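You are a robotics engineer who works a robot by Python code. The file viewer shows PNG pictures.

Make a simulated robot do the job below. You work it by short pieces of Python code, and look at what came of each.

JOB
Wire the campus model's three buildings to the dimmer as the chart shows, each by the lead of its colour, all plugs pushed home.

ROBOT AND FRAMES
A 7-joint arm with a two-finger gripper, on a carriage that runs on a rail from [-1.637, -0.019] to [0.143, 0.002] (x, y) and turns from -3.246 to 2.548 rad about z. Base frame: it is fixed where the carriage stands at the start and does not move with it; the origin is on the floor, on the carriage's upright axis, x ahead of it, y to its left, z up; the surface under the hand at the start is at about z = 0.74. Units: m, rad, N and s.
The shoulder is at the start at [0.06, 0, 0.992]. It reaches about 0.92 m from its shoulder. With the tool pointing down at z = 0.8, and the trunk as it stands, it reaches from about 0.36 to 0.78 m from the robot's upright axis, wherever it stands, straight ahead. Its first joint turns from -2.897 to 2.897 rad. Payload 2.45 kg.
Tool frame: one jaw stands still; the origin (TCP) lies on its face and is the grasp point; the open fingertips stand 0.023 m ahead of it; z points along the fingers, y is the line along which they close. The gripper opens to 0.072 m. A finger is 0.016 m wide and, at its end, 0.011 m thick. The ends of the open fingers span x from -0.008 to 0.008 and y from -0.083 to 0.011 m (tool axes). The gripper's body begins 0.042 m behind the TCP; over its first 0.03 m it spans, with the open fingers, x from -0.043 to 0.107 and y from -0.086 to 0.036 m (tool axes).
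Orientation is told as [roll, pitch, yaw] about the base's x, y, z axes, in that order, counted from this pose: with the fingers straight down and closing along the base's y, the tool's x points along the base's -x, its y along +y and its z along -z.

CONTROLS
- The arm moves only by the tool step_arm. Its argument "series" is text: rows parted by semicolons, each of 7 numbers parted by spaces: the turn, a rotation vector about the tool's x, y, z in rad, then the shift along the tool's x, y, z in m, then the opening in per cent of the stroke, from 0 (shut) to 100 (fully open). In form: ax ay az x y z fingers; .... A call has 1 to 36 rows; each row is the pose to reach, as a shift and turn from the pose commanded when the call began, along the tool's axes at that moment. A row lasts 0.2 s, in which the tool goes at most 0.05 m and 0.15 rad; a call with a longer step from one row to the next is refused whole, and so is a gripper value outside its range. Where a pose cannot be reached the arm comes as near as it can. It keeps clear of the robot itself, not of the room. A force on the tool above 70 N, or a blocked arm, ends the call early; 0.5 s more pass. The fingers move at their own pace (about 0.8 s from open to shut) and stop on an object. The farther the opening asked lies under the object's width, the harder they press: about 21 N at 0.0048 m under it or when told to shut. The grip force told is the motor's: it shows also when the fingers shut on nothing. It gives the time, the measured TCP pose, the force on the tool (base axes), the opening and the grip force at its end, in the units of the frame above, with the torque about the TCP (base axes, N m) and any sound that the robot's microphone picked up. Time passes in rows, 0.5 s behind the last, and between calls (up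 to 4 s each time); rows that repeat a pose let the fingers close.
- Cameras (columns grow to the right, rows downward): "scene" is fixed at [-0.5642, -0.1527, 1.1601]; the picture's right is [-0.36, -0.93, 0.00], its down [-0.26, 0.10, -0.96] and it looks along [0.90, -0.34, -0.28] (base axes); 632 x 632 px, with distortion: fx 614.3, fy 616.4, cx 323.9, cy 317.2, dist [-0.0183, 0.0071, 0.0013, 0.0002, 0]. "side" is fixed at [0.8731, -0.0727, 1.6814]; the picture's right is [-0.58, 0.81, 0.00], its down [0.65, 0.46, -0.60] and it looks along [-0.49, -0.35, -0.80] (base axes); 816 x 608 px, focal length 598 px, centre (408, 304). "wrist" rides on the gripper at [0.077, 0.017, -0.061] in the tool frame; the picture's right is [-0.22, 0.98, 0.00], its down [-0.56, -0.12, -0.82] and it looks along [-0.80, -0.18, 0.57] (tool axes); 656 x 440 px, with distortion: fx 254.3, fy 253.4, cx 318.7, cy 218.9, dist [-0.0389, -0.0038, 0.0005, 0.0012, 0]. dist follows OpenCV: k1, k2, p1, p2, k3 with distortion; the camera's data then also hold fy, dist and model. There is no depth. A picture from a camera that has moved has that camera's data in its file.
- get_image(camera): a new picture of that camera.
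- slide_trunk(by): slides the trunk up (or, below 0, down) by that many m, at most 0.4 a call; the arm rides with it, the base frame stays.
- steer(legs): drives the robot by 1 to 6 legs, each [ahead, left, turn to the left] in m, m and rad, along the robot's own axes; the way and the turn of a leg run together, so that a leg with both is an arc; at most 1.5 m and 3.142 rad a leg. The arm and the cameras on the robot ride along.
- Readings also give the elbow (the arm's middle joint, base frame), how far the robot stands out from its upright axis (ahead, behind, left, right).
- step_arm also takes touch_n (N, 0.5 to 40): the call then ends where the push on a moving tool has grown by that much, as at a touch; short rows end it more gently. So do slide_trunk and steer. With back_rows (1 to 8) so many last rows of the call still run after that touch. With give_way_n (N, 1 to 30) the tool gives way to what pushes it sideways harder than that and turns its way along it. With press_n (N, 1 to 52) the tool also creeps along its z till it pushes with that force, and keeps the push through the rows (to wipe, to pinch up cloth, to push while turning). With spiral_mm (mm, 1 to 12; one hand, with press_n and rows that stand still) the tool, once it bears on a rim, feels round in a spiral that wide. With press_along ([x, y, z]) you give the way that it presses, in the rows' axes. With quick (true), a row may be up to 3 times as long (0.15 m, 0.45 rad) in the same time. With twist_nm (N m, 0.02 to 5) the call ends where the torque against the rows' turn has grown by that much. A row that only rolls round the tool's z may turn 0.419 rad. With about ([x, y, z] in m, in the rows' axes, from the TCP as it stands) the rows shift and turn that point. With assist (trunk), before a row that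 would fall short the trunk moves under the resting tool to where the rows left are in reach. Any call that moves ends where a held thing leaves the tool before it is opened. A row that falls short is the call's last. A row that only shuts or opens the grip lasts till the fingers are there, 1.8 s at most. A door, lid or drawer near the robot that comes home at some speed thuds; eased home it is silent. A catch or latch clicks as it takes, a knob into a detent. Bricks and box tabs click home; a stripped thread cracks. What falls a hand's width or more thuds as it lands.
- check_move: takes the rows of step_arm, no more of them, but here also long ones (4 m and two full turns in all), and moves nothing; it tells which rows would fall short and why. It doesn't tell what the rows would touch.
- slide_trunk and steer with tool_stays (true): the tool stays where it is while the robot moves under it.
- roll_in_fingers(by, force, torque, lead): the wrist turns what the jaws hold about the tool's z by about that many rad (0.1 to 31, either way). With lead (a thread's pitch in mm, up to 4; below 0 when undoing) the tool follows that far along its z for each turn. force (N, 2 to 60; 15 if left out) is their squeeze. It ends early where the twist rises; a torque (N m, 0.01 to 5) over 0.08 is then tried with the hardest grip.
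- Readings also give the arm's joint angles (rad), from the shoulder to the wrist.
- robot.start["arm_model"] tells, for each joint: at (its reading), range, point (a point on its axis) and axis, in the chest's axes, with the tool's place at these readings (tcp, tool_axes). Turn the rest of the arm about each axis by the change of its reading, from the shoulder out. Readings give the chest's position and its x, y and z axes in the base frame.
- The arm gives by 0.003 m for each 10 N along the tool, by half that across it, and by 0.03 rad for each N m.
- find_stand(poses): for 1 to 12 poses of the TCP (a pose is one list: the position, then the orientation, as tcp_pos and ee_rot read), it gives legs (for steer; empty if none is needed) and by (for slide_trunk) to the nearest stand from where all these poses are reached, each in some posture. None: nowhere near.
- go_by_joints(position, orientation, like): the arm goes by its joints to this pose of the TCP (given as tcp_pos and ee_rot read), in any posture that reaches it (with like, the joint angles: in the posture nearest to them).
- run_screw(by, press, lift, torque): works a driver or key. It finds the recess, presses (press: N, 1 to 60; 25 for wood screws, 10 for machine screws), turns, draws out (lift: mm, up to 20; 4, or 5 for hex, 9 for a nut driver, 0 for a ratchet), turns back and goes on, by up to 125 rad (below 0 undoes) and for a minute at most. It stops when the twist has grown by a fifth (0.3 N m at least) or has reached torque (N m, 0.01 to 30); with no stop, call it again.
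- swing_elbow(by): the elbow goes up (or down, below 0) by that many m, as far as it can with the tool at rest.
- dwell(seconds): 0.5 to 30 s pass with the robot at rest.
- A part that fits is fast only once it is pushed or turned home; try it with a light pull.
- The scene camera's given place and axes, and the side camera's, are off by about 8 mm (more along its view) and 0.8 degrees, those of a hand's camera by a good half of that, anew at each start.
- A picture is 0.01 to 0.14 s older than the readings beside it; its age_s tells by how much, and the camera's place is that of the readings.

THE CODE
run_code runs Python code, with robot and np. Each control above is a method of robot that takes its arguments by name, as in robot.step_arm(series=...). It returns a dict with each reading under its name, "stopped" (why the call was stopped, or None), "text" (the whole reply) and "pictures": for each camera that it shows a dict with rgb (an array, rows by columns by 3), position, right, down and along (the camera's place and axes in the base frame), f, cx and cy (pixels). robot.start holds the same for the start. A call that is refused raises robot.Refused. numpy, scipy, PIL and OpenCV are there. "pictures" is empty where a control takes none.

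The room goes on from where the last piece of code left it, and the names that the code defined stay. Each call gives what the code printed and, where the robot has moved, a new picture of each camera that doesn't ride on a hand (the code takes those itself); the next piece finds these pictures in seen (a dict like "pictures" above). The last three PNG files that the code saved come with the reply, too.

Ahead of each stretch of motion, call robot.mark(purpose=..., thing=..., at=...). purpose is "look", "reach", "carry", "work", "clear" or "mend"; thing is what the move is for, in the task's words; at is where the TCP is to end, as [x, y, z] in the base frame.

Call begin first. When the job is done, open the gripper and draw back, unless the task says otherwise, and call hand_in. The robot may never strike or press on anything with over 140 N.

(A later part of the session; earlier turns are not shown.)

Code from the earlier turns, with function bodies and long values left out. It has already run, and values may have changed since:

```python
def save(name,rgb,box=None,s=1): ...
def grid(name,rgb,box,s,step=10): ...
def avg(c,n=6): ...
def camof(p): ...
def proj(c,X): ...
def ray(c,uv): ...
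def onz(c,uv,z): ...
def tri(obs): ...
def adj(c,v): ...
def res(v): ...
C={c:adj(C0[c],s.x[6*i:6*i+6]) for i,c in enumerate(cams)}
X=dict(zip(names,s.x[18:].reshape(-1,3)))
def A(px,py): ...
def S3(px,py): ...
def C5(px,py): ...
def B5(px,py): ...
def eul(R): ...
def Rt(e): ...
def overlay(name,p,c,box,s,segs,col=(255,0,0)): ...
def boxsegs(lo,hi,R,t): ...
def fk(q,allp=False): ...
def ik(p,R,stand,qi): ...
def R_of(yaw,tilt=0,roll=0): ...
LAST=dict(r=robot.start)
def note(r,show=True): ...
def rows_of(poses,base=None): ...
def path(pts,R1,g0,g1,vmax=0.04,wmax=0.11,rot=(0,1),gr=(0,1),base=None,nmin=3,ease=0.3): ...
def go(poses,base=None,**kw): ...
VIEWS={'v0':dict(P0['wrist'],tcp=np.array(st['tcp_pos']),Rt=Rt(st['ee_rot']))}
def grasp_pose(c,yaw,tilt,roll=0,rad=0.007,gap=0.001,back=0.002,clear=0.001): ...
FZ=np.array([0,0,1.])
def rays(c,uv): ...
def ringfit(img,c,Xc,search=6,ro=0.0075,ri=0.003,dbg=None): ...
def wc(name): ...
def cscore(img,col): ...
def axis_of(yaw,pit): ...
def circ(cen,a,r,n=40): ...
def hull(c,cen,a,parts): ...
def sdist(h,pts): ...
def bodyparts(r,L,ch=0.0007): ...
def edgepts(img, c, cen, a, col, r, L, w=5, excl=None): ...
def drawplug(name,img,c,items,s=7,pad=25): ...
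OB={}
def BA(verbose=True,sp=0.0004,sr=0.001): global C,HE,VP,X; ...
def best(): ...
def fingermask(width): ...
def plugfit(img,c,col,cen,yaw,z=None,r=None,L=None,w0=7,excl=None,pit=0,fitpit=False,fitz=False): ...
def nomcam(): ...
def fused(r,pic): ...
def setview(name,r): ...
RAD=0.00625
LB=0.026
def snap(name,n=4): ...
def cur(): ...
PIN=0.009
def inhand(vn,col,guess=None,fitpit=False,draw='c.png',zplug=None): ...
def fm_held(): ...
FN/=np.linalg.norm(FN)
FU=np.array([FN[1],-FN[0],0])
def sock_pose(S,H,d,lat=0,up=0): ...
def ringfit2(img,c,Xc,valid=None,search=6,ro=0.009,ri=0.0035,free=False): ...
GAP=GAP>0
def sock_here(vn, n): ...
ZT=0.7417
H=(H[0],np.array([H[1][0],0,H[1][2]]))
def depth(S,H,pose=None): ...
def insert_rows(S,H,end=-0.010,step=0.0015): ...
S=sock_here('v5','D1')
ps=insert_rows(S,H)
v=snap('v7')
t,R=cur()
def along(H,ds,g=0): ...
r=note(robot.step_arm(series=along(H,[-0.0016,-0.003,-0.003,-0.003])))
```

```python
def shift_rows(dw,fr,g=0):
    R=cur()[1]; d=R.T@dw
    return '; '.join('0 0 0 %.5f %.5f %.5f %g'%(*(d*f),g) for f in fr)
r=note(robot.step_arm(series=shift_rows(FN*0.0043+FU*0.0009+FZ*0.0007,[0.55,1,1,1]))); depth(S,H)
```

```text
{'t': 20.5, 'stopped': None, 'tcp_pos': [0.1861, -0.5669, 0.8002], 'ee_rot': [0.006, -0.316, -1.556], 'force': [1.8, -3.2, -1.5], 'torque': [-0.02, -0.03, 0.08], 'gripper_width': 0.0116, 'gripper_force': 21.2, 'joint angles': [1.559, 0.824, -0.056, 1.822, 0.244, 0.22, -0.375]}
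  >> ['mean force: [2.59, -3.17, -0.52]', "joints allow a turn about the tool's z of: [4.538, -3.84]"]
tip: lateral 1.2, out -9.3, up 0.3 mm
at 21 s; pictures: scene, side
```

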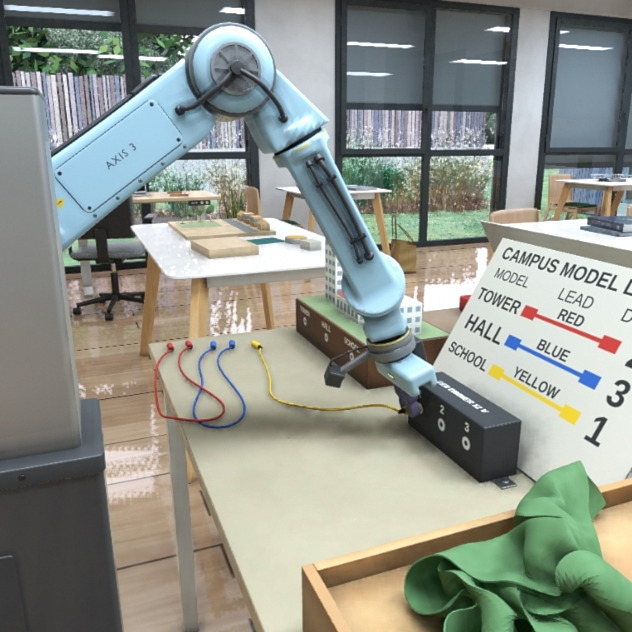

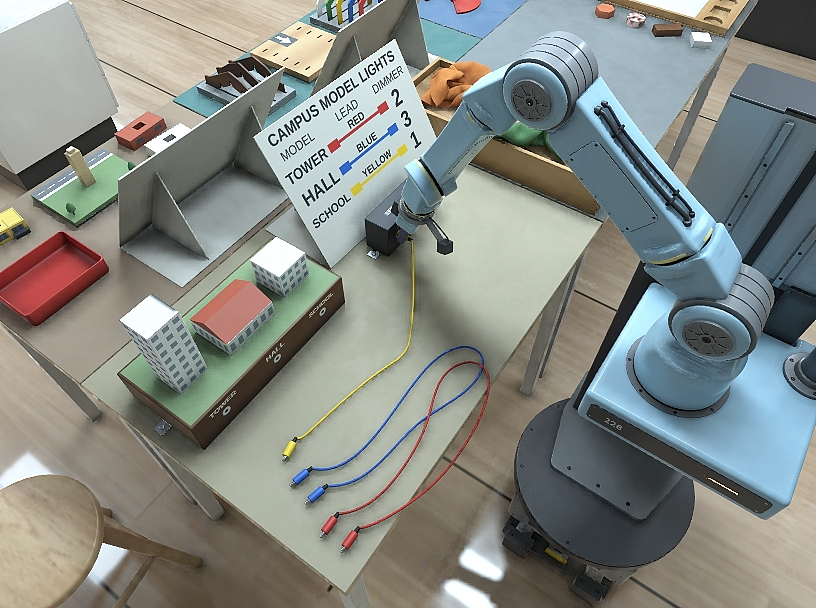

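```python
BA(verbose=False,sp=0.0005,sr=0.0008)
def findplug(col,uv,yaw,img=None,name='a.png'):
    img=avg('side')['rgb'] if img is None else img
    cen=onz(C['side'],uv,ZT+RAD)
    it,yw,e=plugfit(img,C['side'],col,cen,yaw,z=ZT+RAD,r=RAD,L=LB,w0=4)
    print('plug',it[0],'yaw',np.degrees(yw).round(1),'rms',round(e,2),len(it[4]))
    drawplug(name,img,C['side'],[it],s=10,pad=25); return it[0],yw
cY2,yY2=findplug('Y',(289,449.5),0.05)
print(onz(C['scene'],(256.5,344),ZT+RAD))
```

```text
cost 41.728529077626135 300 HE [ 0.0007 -0.0038  0.0021  0.0016  0.0024  0.0043] sd [0.0003 0.0008 0.0006 0.0012 0.0013 0.0014] fing [-0.0002 -0.001  -0.0006]
cam in tool [ 0.0771  0.0179 -0.0571]
table 0.7417381721998119
D1 [ 0.1793 -0.5877  0.7825] [0.0004 0.0005 0.0009] 
D2 [ 0.1195 -0.5884  0.7825] [0.0004 0.0005 0.0009] 
D3 [ 0.0597 -0.5891  0.7824] [0.0006 0.0005 0.0009] 
H [ 0.5493 -0.5832  0.7824] [0.0005 0.0006 0.0009] 
S [ 0.4245 -0.5848  0.7823] [0.0005 0.0006 0.0009] 
T [ 0.674  -0.5817  0.7825] [0.0006 0.0007 0.0009] 
plug [ 0.6539 -0.4657  0.748 ] yaw 13.5 rms 0.14 37
[ 0.6569 -0.4665  0.7479]
at 21 s; pictures: a.png
```

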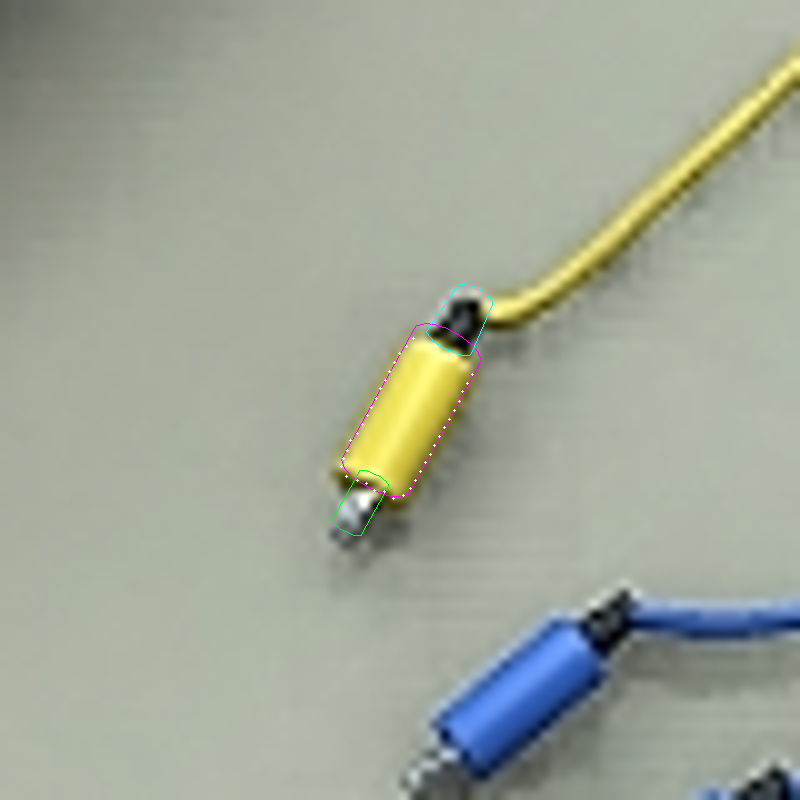

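```python
TILT=np.radians(18)
def grasp_pose(c,yaw,tilt=TILT,gap=0.001,back=0.002,gz=0.0193):
    R=R_of(yaw,tilt); f=np.array([np.cos(yaw),np.sin(yaw),0])
    return np.array(c)-back*f-R@np.array([-0.001,-(0.0061+gap),gz-0.0005]),R
def release_rows():
    p,R=cur(); q=p-FN*0.0007+FU*0.003
    rel=[(p-FN*0.0007+FU*0.0005,R,30),(p-FN*0.0007+FU*0.002,R,36),(q,R,36)]
    return rel,(q,R)
def leave_and_reach(c,yaw,thing,via,rot=(0.08,0.9)):
    pg,Rg=grasp_pose(c,yaw,gap=0.004); f=np.array([np.cos(yaw),np.sin(yaw),0])
    pre=pg+np.array([0,0,0.035])-0.008*f
    rel,(q,R)=release_rows(); up=q+np.array([0,0.004,0.022])
    ps=rel+path([q+np.array([0,0.008,0.05])]+via+[pre+np.array([0,0,0.03])-0.015*f,pre],Rg,36,36,vmax=0.045,wmax=0.14,rot=rot,base=(q,R),ease=0.25)
    t=robot.check_move(series=rows_of(ps))['text']; print(len(ps),t); assert 'every row' in t
    robot.mark(purpose='clear',thing='plug just pushed home',at=list(q))
    return ps,pre
cY2=np.array([0.656,-0.4655,ZT+RAD])
ps,pre=leave_and_reach(cY2,yY2,'yellow',[(0.30,-0.50,0.87),(0.52,-0.47,0.86)])
for x in ps: print(x[0],eul(x[1]),x[2])
```

```text
29 every row is in reach
[ 0.1863 -0.5669  0.8004] [ 0.0042 -0.3145 -1.5538] 30
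[ 0.1878 -0.5669  0.8004] [ 0.0042 -0.3145 -1.5538] 36
[ 0.1888 -0.5669  0.8004] [ 0.0042 -0.3145 -1.5538] 36
[ 0.1888 -0.5665  0.8024] [ 0.0042 -0.3145 -1.5538] 36.0
[ 0.1893 -0.5653  0.8083] [ 0.0042 -0.3145 -1.5538] 36.0
[ 0.1915 -0.5628  0.8177] [ 0.0042 -0.3145 -1.5538] 36.0
[ 0.1974 -0.558   0.8295] [ 0.0042 -0.3145 -1.5538] 36.0
[ 0.2092 -0.5508  0.841 ] [ 0.0041 -0.3145 -1.5324] 36.0
[ 0.2269 -0.5416  0.8504] [ 0.004  -0.3146 -1.472 ] 36.0
[ 0.2499 -0.5312  0.8569] [ 0.0038 -0.3148 -1.3844] 36.0
[ 0.2739 -0.5216  0.8607] [ 0.0036 -0.3149 -1.2816] 36.0
[ 0.2984 -0.513   0.8628] [ 0.0033 -0.3151 -1.1663] 36.0
[ 0.3234 -0.5055  0.8641] [ 0.003  -0.3152 -1.041 ] 36.0
[ 0.3487 -0.4989  0.8646] [ 0.0027 -0.3152 -0.9084] 36.0
[ 0.3741 -0.4933  0.8645] [ 0.0023 -0.3153 -0.7711] 36.0
[ 0.3998 -0.4884  0.8639] [ 0.0019 -0.3153 -0.6317] 36.0
[ 0.4255 -0.4841  0.8626] [ 0.0016 -0.3152 -0.4929] 36.0
[ 0.4513 -0.4803  0.8608] [ 0.0012 -0.3151 -0.3571] 36.0
[ 0.477  -0.4769  0.8583] [ 0.0009 -0.315  -0.2271] 36.0
[ 0.5028 -0.474   0.8552] [ 0.0006 -0.3148 -0.1054] 36.0
[ 0.5284 -0.4712  0.8512] [ 0.0004 -0.3146  0.0053] 36.0
[ 0.5539 -0.4687  0.8462] [ 0.0002 -0.3144  0.1025] 36.0
[ 0.579  -0.4664  0.8395] [ 0.0001 -0.3143  0.1835] 36.0
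[ 0.5996 -0.4644  0.8318] [ 0.     -0.3142  0.2357] 36.0
[ 0.6155 -0.4628  0.8233] [ 0.     -0.3142  0.2357] 36.0
[ 0.6266 -0.4614  0.8148] [ 0.     -0.3142  0.2357] 36.0
[ 0.6332 -0.4604  0.8073] [ 0.     -0.3142  0.2357] 36.0
[ 0.6364 -0.4598  0.8023] [ 0.     -0.3142  0.2357] 36.0
[ 0.6373 -0.4596  0.8005] [ 0.     -0.3142  0.2357] 36.0
at 21 s; pictures: scene, side
```

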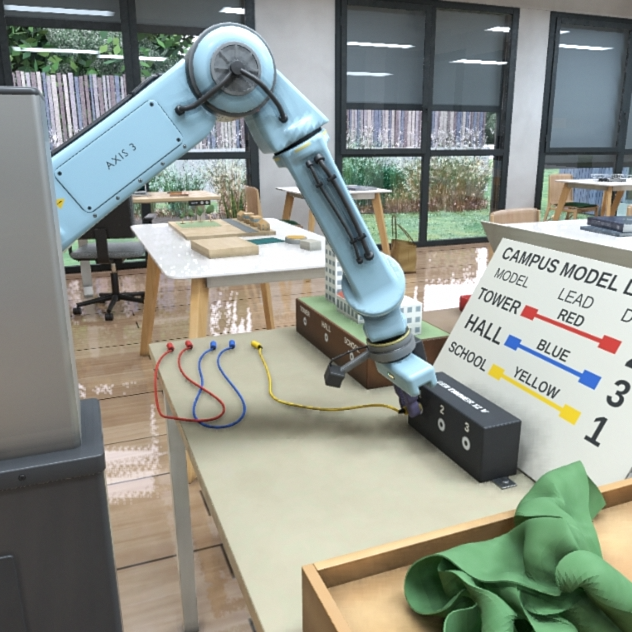

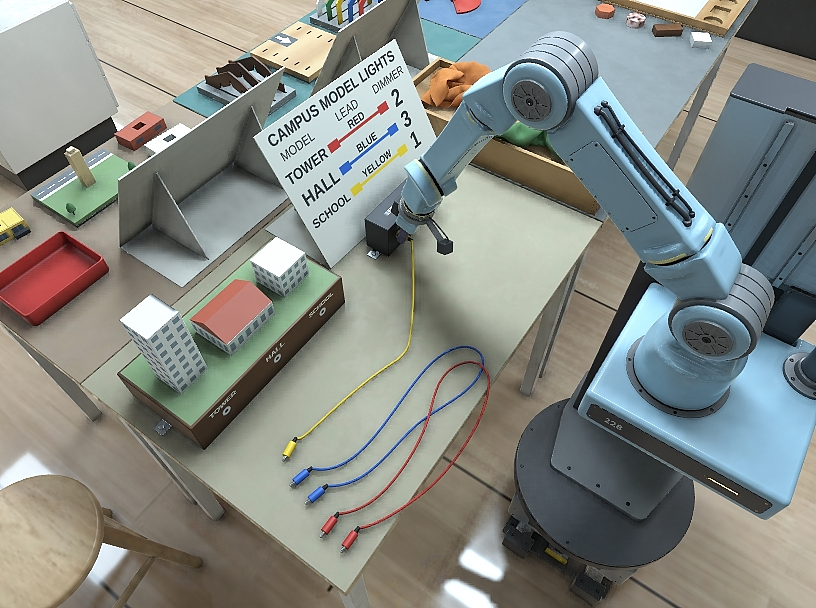

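```python
def leave_and_reach(c,yaw,done,thing,via,rot=(0.07,0.95)):
    pg,Rg=grasp_pose(c,yaw,gap=0.004); f=np.array([np.cos(yaw),np.sin(yaw),0])
    pre=pg+np.array([0,0,0.035])-0.008*f
    rel,(q,R)=release_rows(); rel=rel[:2]; q=rel[-1][0]
    robot.mark(purpose='clear',thing=done,at=[float(x) for x in q])
    go(rel); q,R=cur()
    ps=path([q+np.array([0.002,0.008,0.05])]+via+[pre+np.array([0,0,0.03])-0.015*f,pre],Rg,36,36,vmax=0.045,wmax=0.145,rot=rot,ease=0.22)
    t=robot.check_move(series=rows_of(ps))['text']; print(len(ps),t); assert 'every row' in t
    robot.mark(purpose='reach',thing=thing,at=[float(x) for x in pg])
    go(ps); print(pre)
leave_and_reach(cY2,yY2,'yellow plug in dimmer socket 1','yellow lead, second plug',[(0.30,-0.50,0.87),(0.52,-0.47,0.86)])
v=snap('v8'); save('b.png',v['rgb'],s=2)
def wristplug(vn,col,c,yaw,name='a.png'):
    v=VIEWS[vn]
    it,yw,e=plugfit(v['rgb'],wc(vn),col,c,yaw,z=ZT+RAD,excl=fingermask(0.026),w0=9); print('free size',it[0],np.degrees(yw).round(1),np.round(it[2:4],5),round(e,2))
    drawplug(name,v['rgb'],wc(vn),[it],s=8); return it[0],yw
cY2,yY2=wristplug('v8','Y',cY2,yY2)
grid('c.png',avg('scene')['rgb'],(370,370,480,460),9)
```

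```text
{'t': 22.0, 'stopped': None, 'tcp_pos': [0.1874, -0.5679, 0.8007], 'ee_rot': [0.005, -0.317, -1.554], 'force': [0.2, -0.1, 0.5], 'torque': [0.03, 0.0, 0.0], 'gripper_width': 0.0258, 'gripper_force': 0.1, 'joint angles': [1.557, 0.824, -0.056, 1.82, 0.244, 0.222, -0.374]}
  >> ["joints allow a turn about the tool's z of: [4.363, -3.84]"]
23 every row is in reach
{'t': 26.9, 'stopped': None, 'tcp_pos': [0.6378, -0.4601, 0.8017], 'ee_rot': [0.008, -0.311, 0.229], 'force': [-0.8, 0.0, -0.5], 'torque': [-0.02, 0.02, 0.0], 'gripper_width': 0.0258, 'gripper_force': 0.0, 'joint angles': [1.136, 1.044, 0.445, 1.381, -0.353, 0.749, -1.227]}
  >> ["joints allow a turn about the tool's z of: [5.411, -2.094]"]
[ 0.6373 -0.4596  0.8005]
v8 tcp [ 0.6382 -0.46    0.8012] eul [ 0.0069 -0.3104  0.2306] spread mm [0.8 0.6 1.1]
free size [ 0.6574 -0.4646  0.748 ] 12.9 [0.0062 0.026 ] 0.13
at 27 s; pictures: scene, side, b.png, a.png, c.png
```

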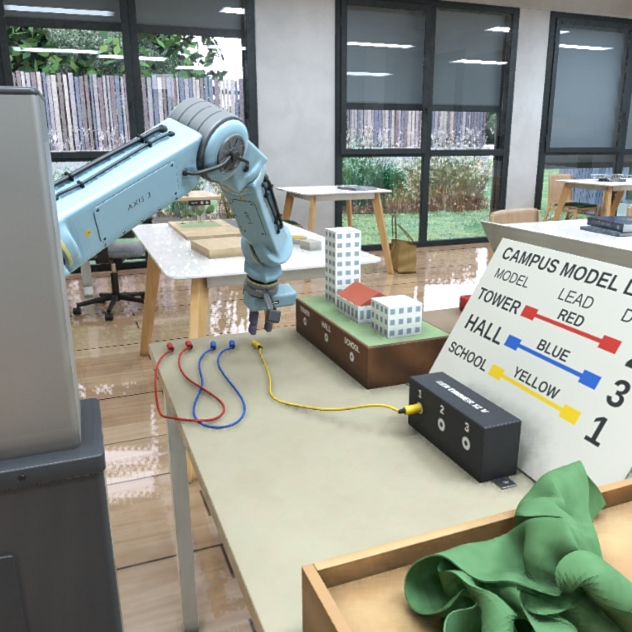

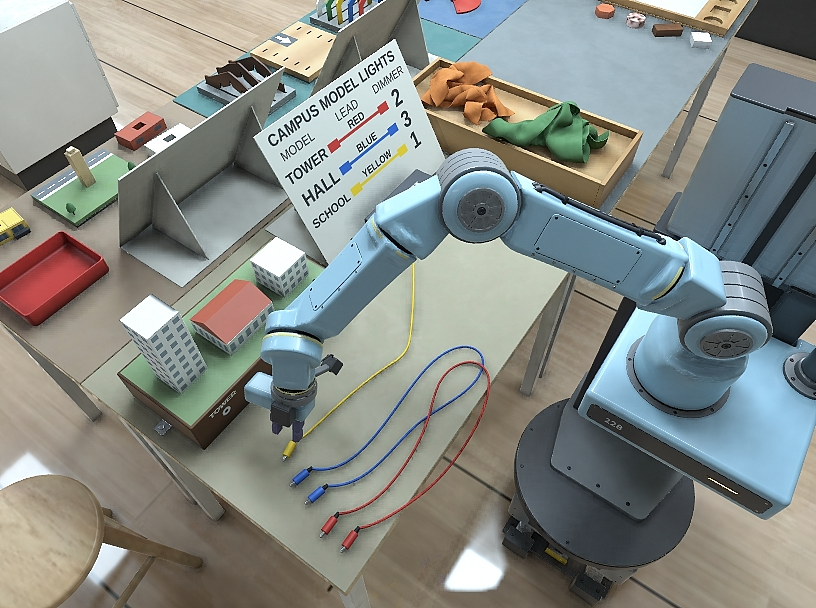

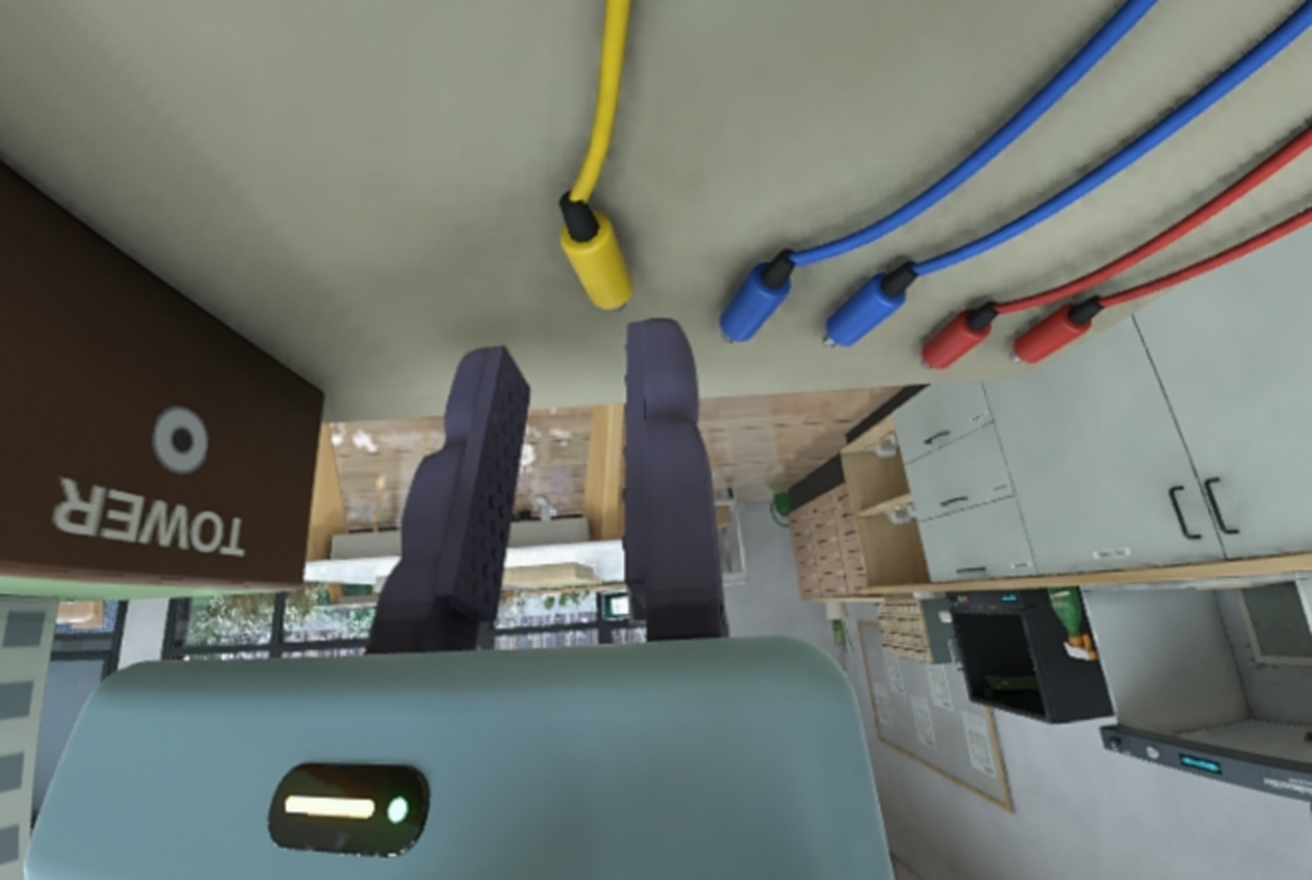

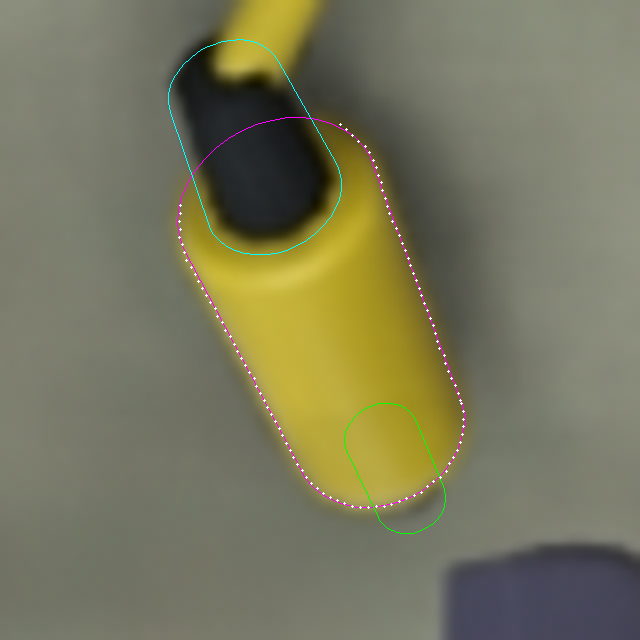

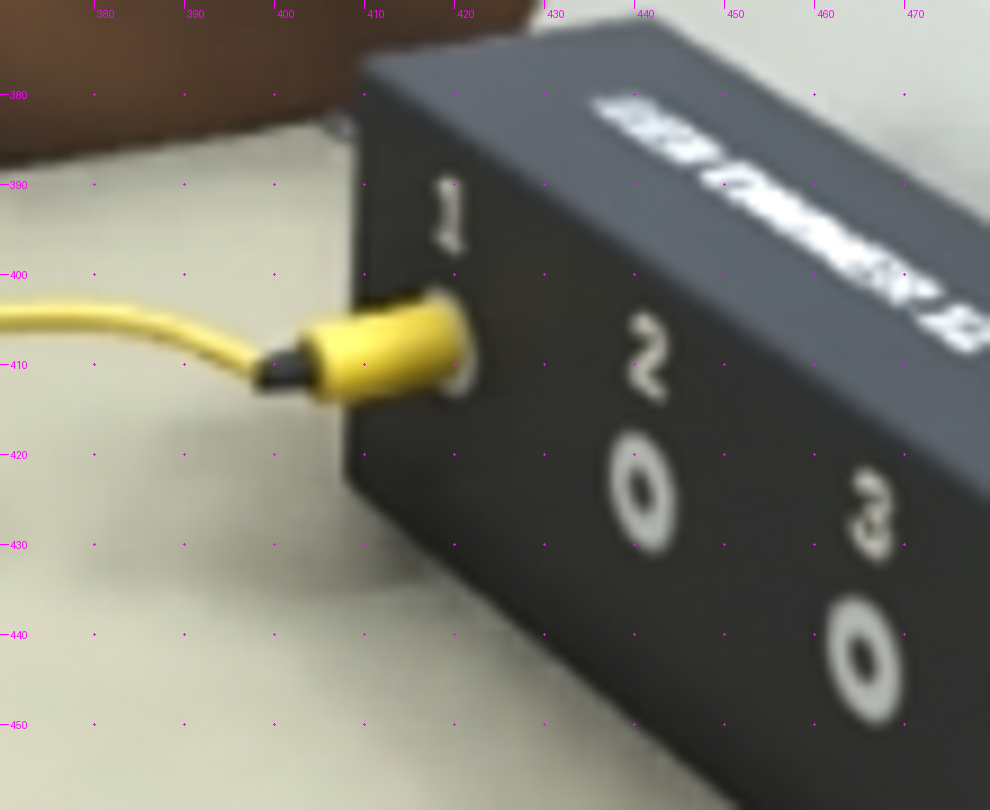

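```python
uv,par,e=ringfit2(VIEWS['v8']['rgb'],wc('v8'),X['T'],free=True); print(uv-proj(wc('v8'),X['T'])[0],par,e); OB['T','v8']=(uv,0.25)
def grasp(c,yaw,vn,col):
    pg,Rg=grasp_pose(c,yaw,gap=0.0003); pa,_=grasp_pose(c,yaw,gap=0.004)
    ps=path([pa+np.array([0,0,0.014]),pa+np.array([0,0,0.002]),pg],Rg,36,33,vmax=0.011,ease=0.35)
    ps+=[(pg,Rg,24),(pg,Rg,0),(pg,Rg,0)]
    go(ps); print('aim',pg)
    snap(vn); ct,at=inhand(vn,col,zplug=ZT+RAD)
    print('axis y',at[1]); at=np.array([at[0],0,at[2]]); return ct,at/np.linalg.norm(at)
H=grasp(cY2,yY2,'v9','Y')
```

```text
[2.7853 0.6466] [1.0439 8.6452 3.5273] 0.08182373239025717
{'t': 29.7, 'stopped': None, 'tcp_pos': [0.6466, -0.4605, 0.7645], 'ee_rot': [-0.004, -0.312, 0.227], 'force': [0.7, -0.4, -0.1], 'torque': [-0.03, -0.01, 0.03], 'gripper_width': 0.0113, 'gripper_force': 19.9, 'joint angles': [1.112, 1.108, 0.426, 1.354, -0.347, 0.682, -1.199]}
  >> ['mean force: [0.08, -0.18, 0.04]', "joints allow a turn about the tool's z of: [5.236, -2.269]"]
aim [ 0.6474 -0.4603  0.7655]
v9 tcp [ 0.6469 -0.4605  0.765 ] eul [-0.0046 -0.3132  0.2255] spread mm [0.6 0.  0.9]
in hand: centre [-0.0031 -0.0058  0.0189] axis [-0.9513  0.0069  0.3081] tip [-0.024  -0.0056  0.0257] rms 0.12 55
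axis y 0.006932987631255702
at 30 s; pictures: scene, side, c.png
```

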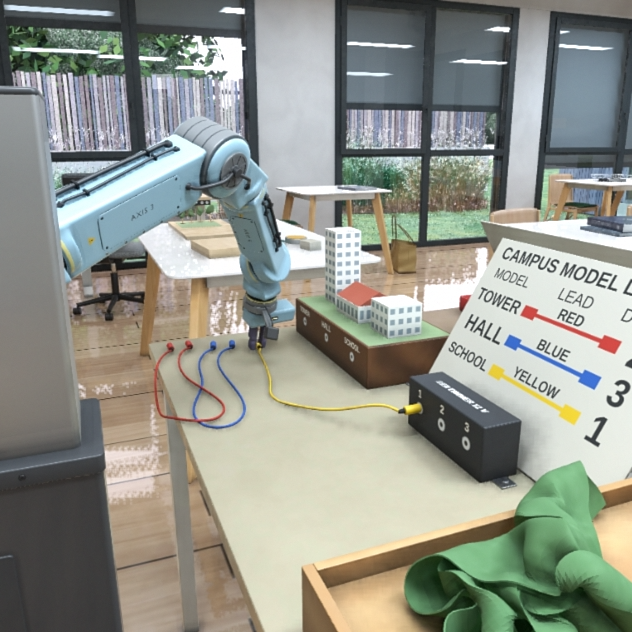

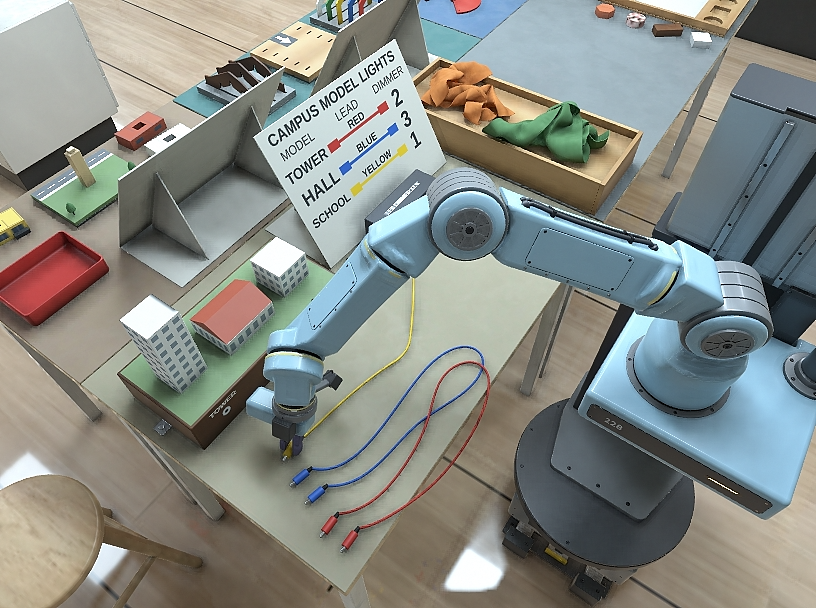

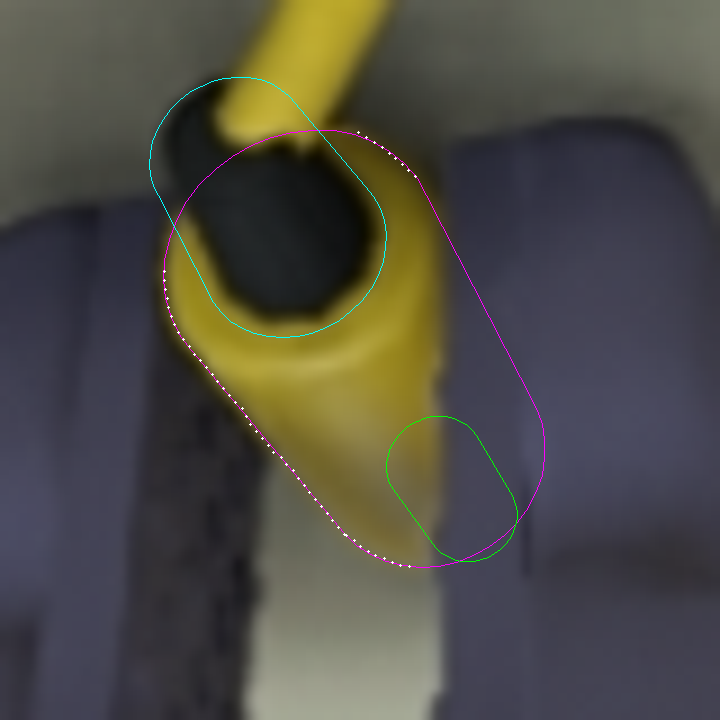

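```python
def tip_vs(vn,n,H):
    v=VIEWS[vn]; d=v['tcp']+v['Rt']@(H[0]+H[1]*(LB/2+PIN))-sock_here(vn,n); return np.array([d@FU,d@FN,d[2]])*1e3
H1=inhand('v4','Y',zplug=X['Y1'][2],draw=None)
print('first plug: half in',tip_vs('v6','D1',H1),'seated',tip_vs('v7','D1',H1))
def carry(n,H,thing,via,vn,rot=(0.05,0.85),lift=0.05,lat=0.0105):
    pp,Rp=sock_pose(X[n],H,0.016,lat=lat,up=0.001); p,R=cur()
    ps=path([p+[0,0,lift]]+via+[pp+FN*0.025+FU*0.015+FZ*0.008,pp],Rp,0,0,vmax=0.04,wmax=0.14,rot=rot,ease=0.25)
    t=robot.check_move(series=rows_of(ps))['text']; print(len(ps),t); assert 'every row' in t
    robot.mark(purpose='carry',thing=thing,at=[float(x) for x in sock_pose(X[n],H,-PIN)[0]])
    go(ps); print('aim',pp); v=snap(vn); save('a.png',v['rgb'],s=2); grid('b.png',v['rgb'],(220,110,380,250),7)
carry('S',H,'yellow plug to the school socket',[(0.54,-0.485,0.825)],'v10')
```

```text
in hand: centre [-0.0026 -0.0061  0.0193] axis [-0.9511  0.0009  0.3088] tip [-0.0235 -0.0061  0.0261] rms 0.26 51
first plug: half in [-0.0349 -4.3106  0.6443] seated [ 0.0647 -9.0602  0.5031]
27 every row is in reach
{'t': 35.3, 'stopped': None, 'tcp_pos': [0.4405, -0.5369, 0.8002], 'ee_rot': [0.006, -0.316, -1.559], 'force': [1.0, 0.0, -0.4], 'torque': [-0.02, -0.01, 0.0], 'gripper_width': 0.0113, 'gripper_force': 20.5, 'joint angles': [0.899, 0.89, -0.314, 1.712, 0.262, 0.342, 0.089]}
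  >> ["joints allow a turn about the tool's z of: [3.84, -4.189]"]
aim [ 0.4402 -0.5378  0.8004]
v10 tcp [ 0.4404 -0.5366  0.8005] eul [ 0.0058 -0.3149 -1.5581] spread mm [0.2 0.7 0.3]
at 35 s; pictures: scene, side, a.png, b.png
```

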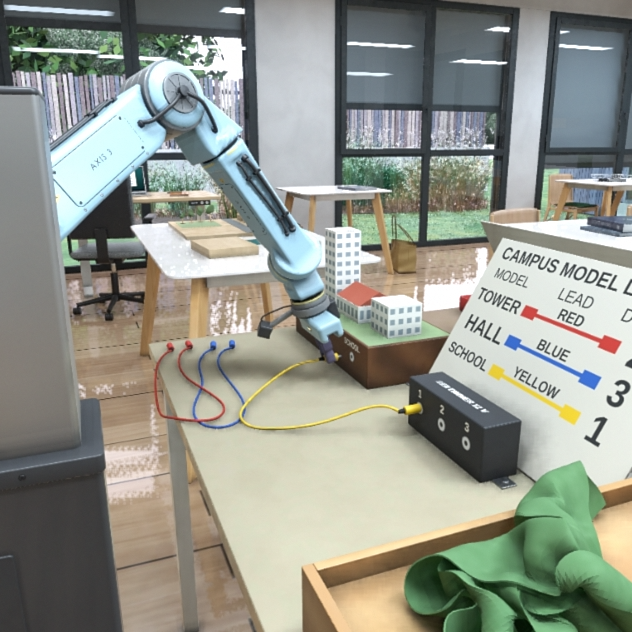

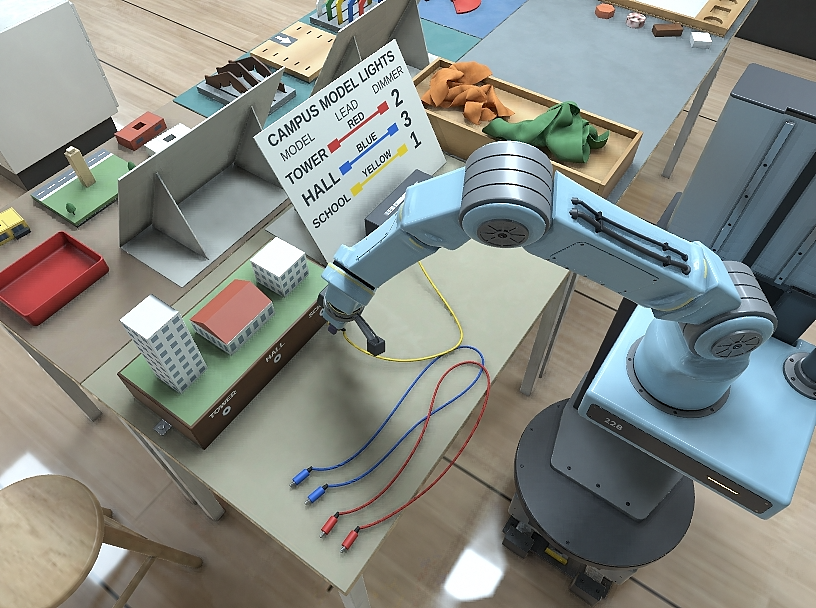

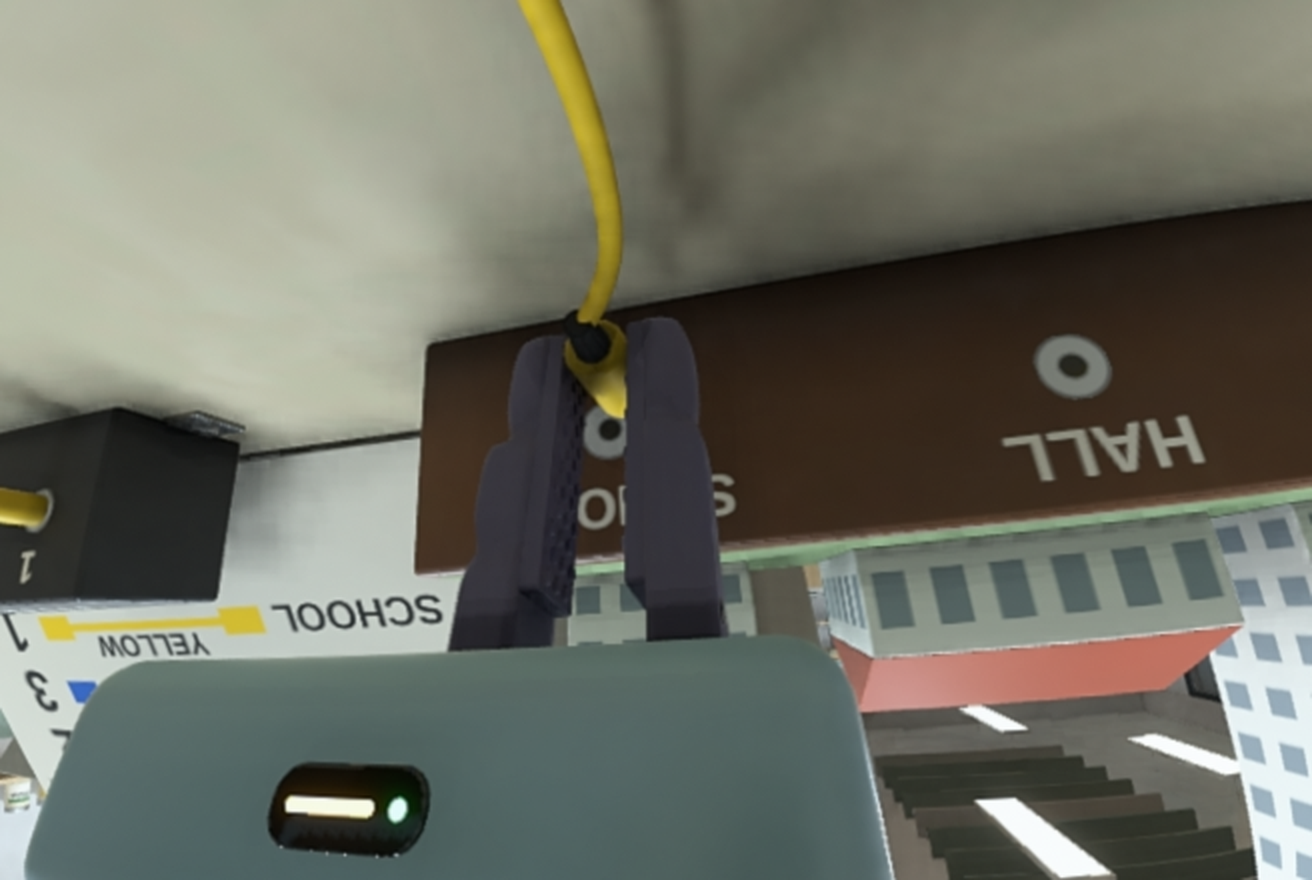

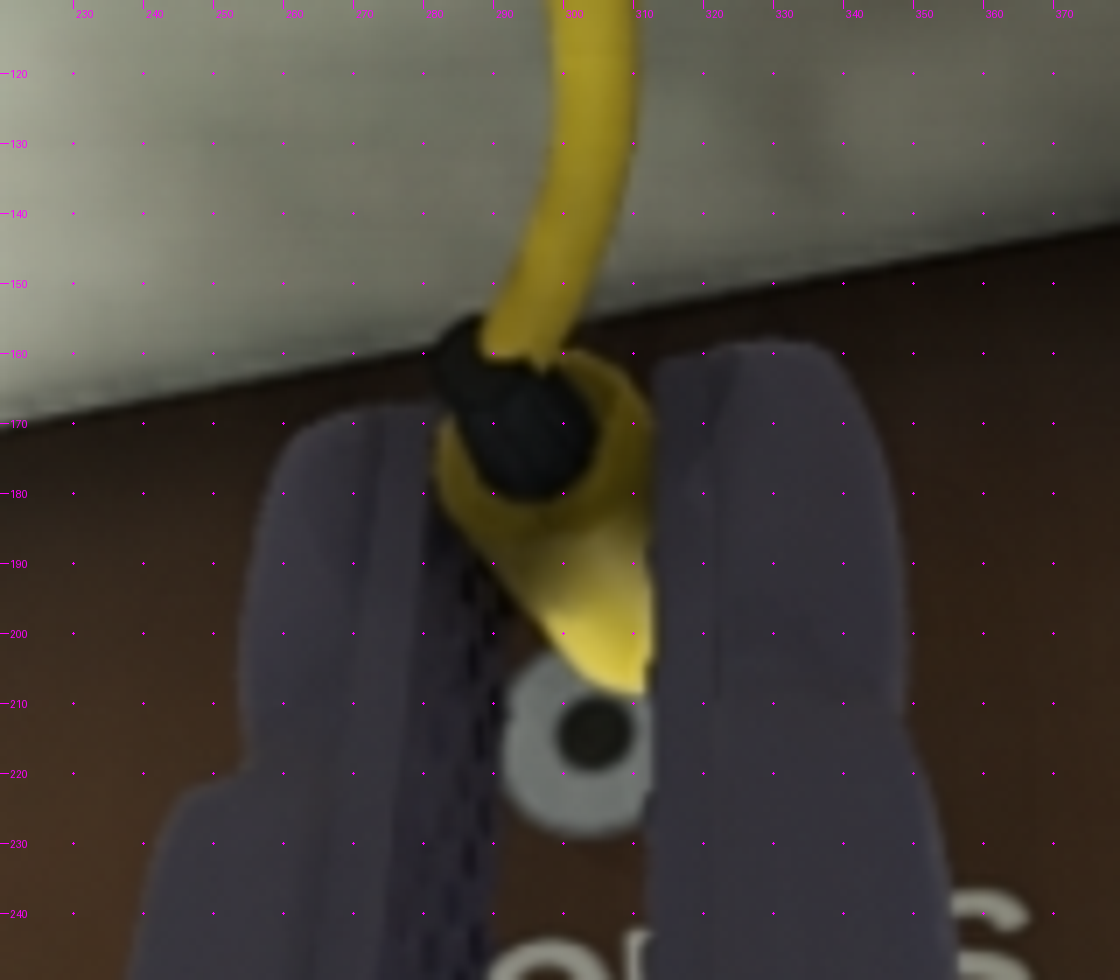

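```python
def measure(vn,n,others=(),H=None,col=None):
    v=VIEWS[vn]
    for k in (n,)+tuple(others):
        uv,par,e=ringfit2(v['rgb'],wc(vn),X[k],valid=GAP if k==n else None,free=k!=n); print(k,uv,uv-proj(wc(vn),X[k])[0],par,round(e,2)); assert e<0.3; OB[k,vn]=(uv,0.35 if k==n else 0.25)
    BA(verbose=False,sp=0.0005,sr=0.0008)
    inhand(vn,col,guess=H)
    S=sock_here(vn,n); print('socket',S); depth(S,H); return S
def push(S,H,thing,vn):
    S=S+FZ*0.0003
    a,R=sock_pose(S,H,0.003); b,_=sock_pose(S,H,0.009); p,_=cur()
    ps=path([(p+b)/2+FN*0.001-FU*((p-b)@FU)*0.3,b,a],R,0,0,vmax=0.005,ease=0.15)
    ps+=[(sock_pose(S,H,d)[0],R,0) for d in list(np.linspace(0.003,-0.015,10)[1:])+[-0.015]]
    robot.mark(purpose='work',thing=thing,at=[float(x) for x in sock_pose(S,H,-PIN)[0]])
    r=go(ps,touch_n=24); v=snap(vn); depth(S,H); grid('b.png',v['rgb'],(220,110,380,250),7); return r
S=measure('v10','S',['H'],H,'Y')
r=push(S,H,'push yellow plug home in the school socket','v11')
```

```text
S [304.6632 214.2386] [0.7975 0.6463] [1.0216] 0.24
H [535.9435 182.5288] [1.7484 1.2398] [1.1472 8.7833 3.5682] 0.09
cost 44.61649105686105 318 HE [ 0.0007 -0.0039  0.0019  0.0011  0.0028  0.0032] sd [0.0003 0.0007 0.0005 0.0011 0.0012 0.0012] fing [-0.0002 -0.001  -0.0006]
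cam in tool [ 0.0773  0.018  -0.0571]
table 0.741974372290688
D1 [ 0.1795 -0.5876  0.7828] [0.0004 0.0005 0.0009] 
D2 [ 0.1197 -0.5883  0.7827] [0.0004 0.0005 0.0008] 
D3 [ 0.0598 -0.589   0.7827] [0.0005 0.0005 0.0008] 
H [ 0.5495 -0.5828  0.7828] [0.0004 0.0005 0.0008] 
S [ 0.4248 -0.5845  0.7826] [0.0004 0.0005 0.0008] 
T [ 0.6742 -0.5812  0.7829] [0.0005 0.0006 0.0008] 
in hand: centre [-0.0025 -0.0057  0.0187] axis [-0.9514 -0.0029  0.3081] tip [-0.0234 -0.0058  0.0255] rms 0.15 56
socket [ 0.4251 -0.5845  0.783 ]
tip: lateral 10.2, out 16.9, up 0.5 mm
{'t': 38.5, 'stopped': None, 'tcp_pos': [0.4301, -0.5625, 0.8003], 'ee_rot': [-0.003, -0.296, -1.56], 'force': [-1.1, 20.6, 3.1], 'torque': [0.3, 0.04, -0.12], 'gripper_width': 0.0113, 'gripper_force': 21.3, 'joint angles': [0.941, 0.93, -0.319, 1.611, 0.225, 0.436, 0.052]}
  >> ["joints allow a turn about the tool's z of: [3.84, -4.014]", 'heard: snap']
v11 tcp [ 0.4299 -0.5628  0.8002] eul [-0.0038 -0.295  -1.5584] spread mm [0.4 0.5 0.3]
tip: lateral -0.8, out -8.8, up -0.7 mm
at 39 s; pictures: scene, side, c.png, b.png
```

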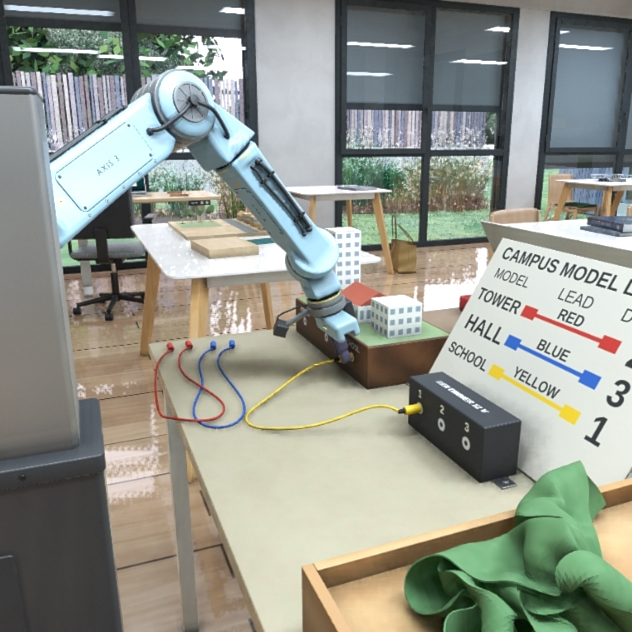

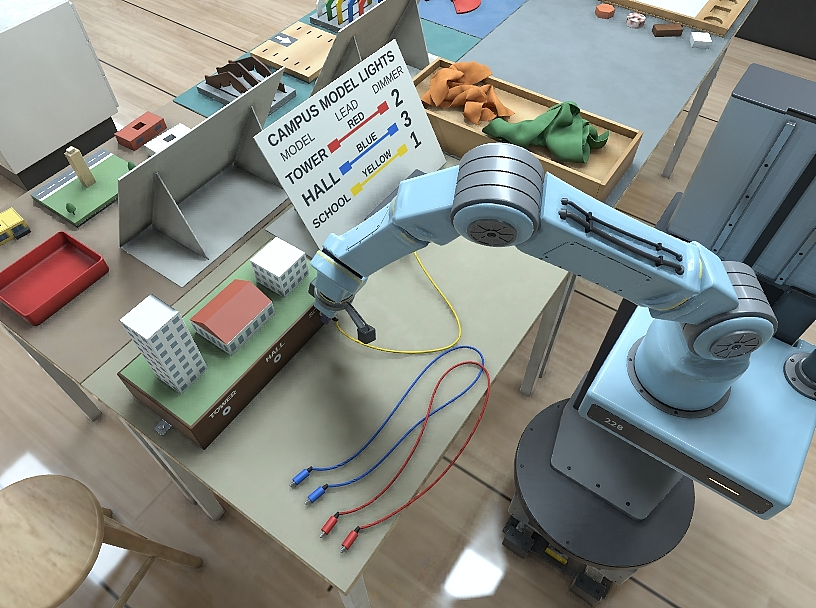

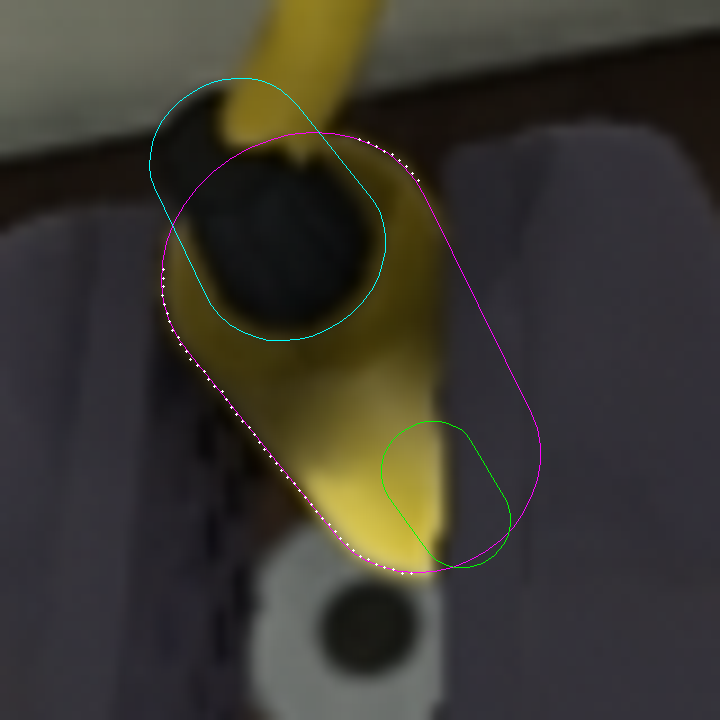

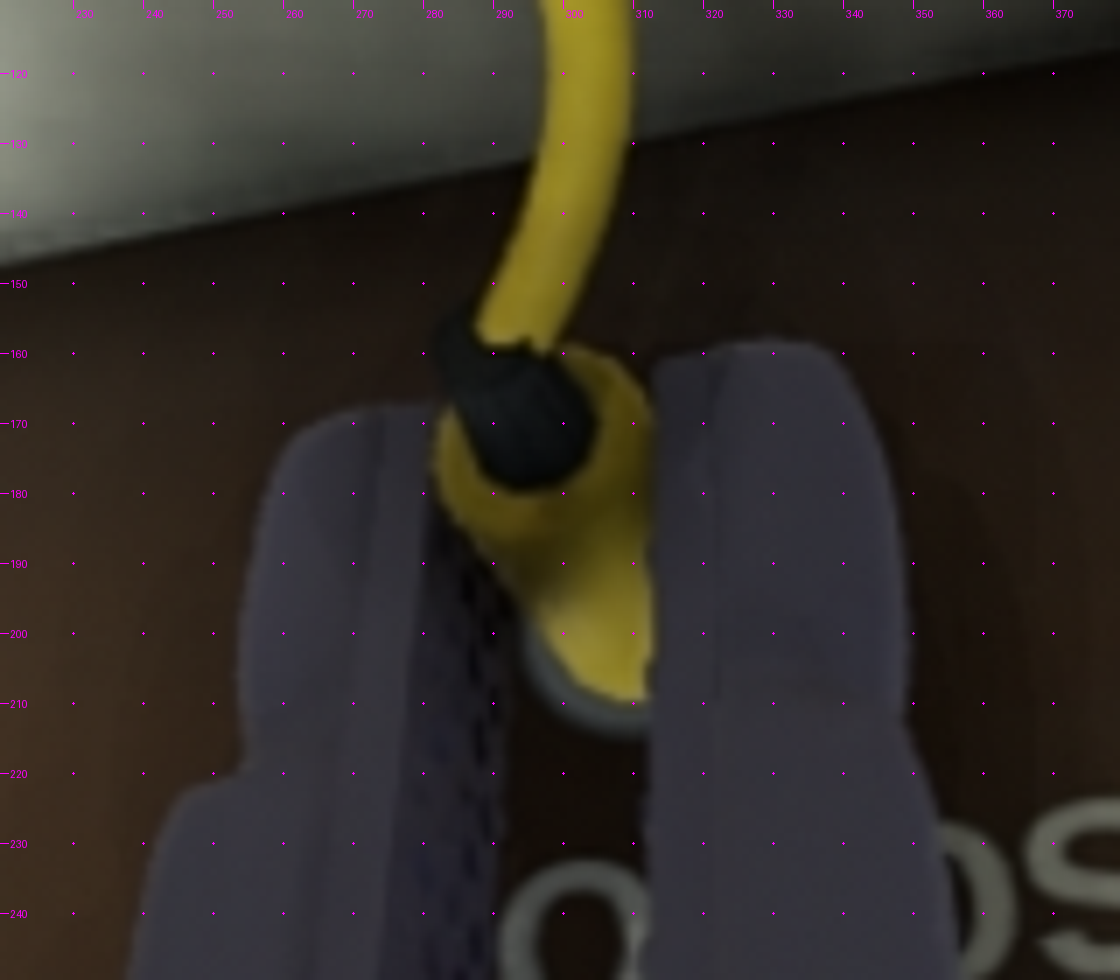

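```python
def pulltest(S,H,k=3.25):
    F=np.array(LAST['r']['force']); d=(F@FN+3)/k*1e-3
    r=note(robot.step_arm(series=shift_rows(FN*d+FU*np.clip(F@FU,-4,4)*0.0002,[0.4,0.8,1,1,1]))); depth(S,H); return r
r=pulltest(S,H)
sd=avg('side')['rgb']
cB1,yB1=findplug('B',(300.8,476),-0.19,sd); print(X['B1'])
it,yw,e=plugfit(VIEWS['v8']['rgb'],wc('v8'),'B',X['B1'],-0.19,z=ZT+RAD); print(it[0],np.degrees(yw),it[2:4],e)
grid('b.png',sd,(280,280,520,560),4)
```

```text
{'t': 39.6, 'stopped': None, 'tcp_pos': [0.4299, -0.5622, 0.8], 'ee_rot': [-0.002, -0.311, -1.556], 'force': [1.7, 2.5, 2.0], 'torque': [0.02, -0.05, 0.05], 'gripper_width': 0.0113, 'gripper_force': 20.9, 'joint angles': [0.941, 0.923, -0.314, 1.628, 0.234, 0.403, 0.054]}
  >> ['mean force: [2.52, 2.54, 0.84]', "joints allow a turn about the tool's z of: [3.84, -4.014]"]
tip: lateral -0.0, out -9.4, up 0.4 mm
plug [ 0.6795 -0.4181  0.748 ] yaw -11.7 rms 0.19 39
[ 0.6794 -0.4182  0.7488]
[ 0.6813 -0.4179  0.748 ] -10.762955722666309 (np.float64(0.006188805296985995), np.float64(0.02630139326215736)) 0.10630389428736299
at 40 s; pictures: scene, side, a.png, b.png
```

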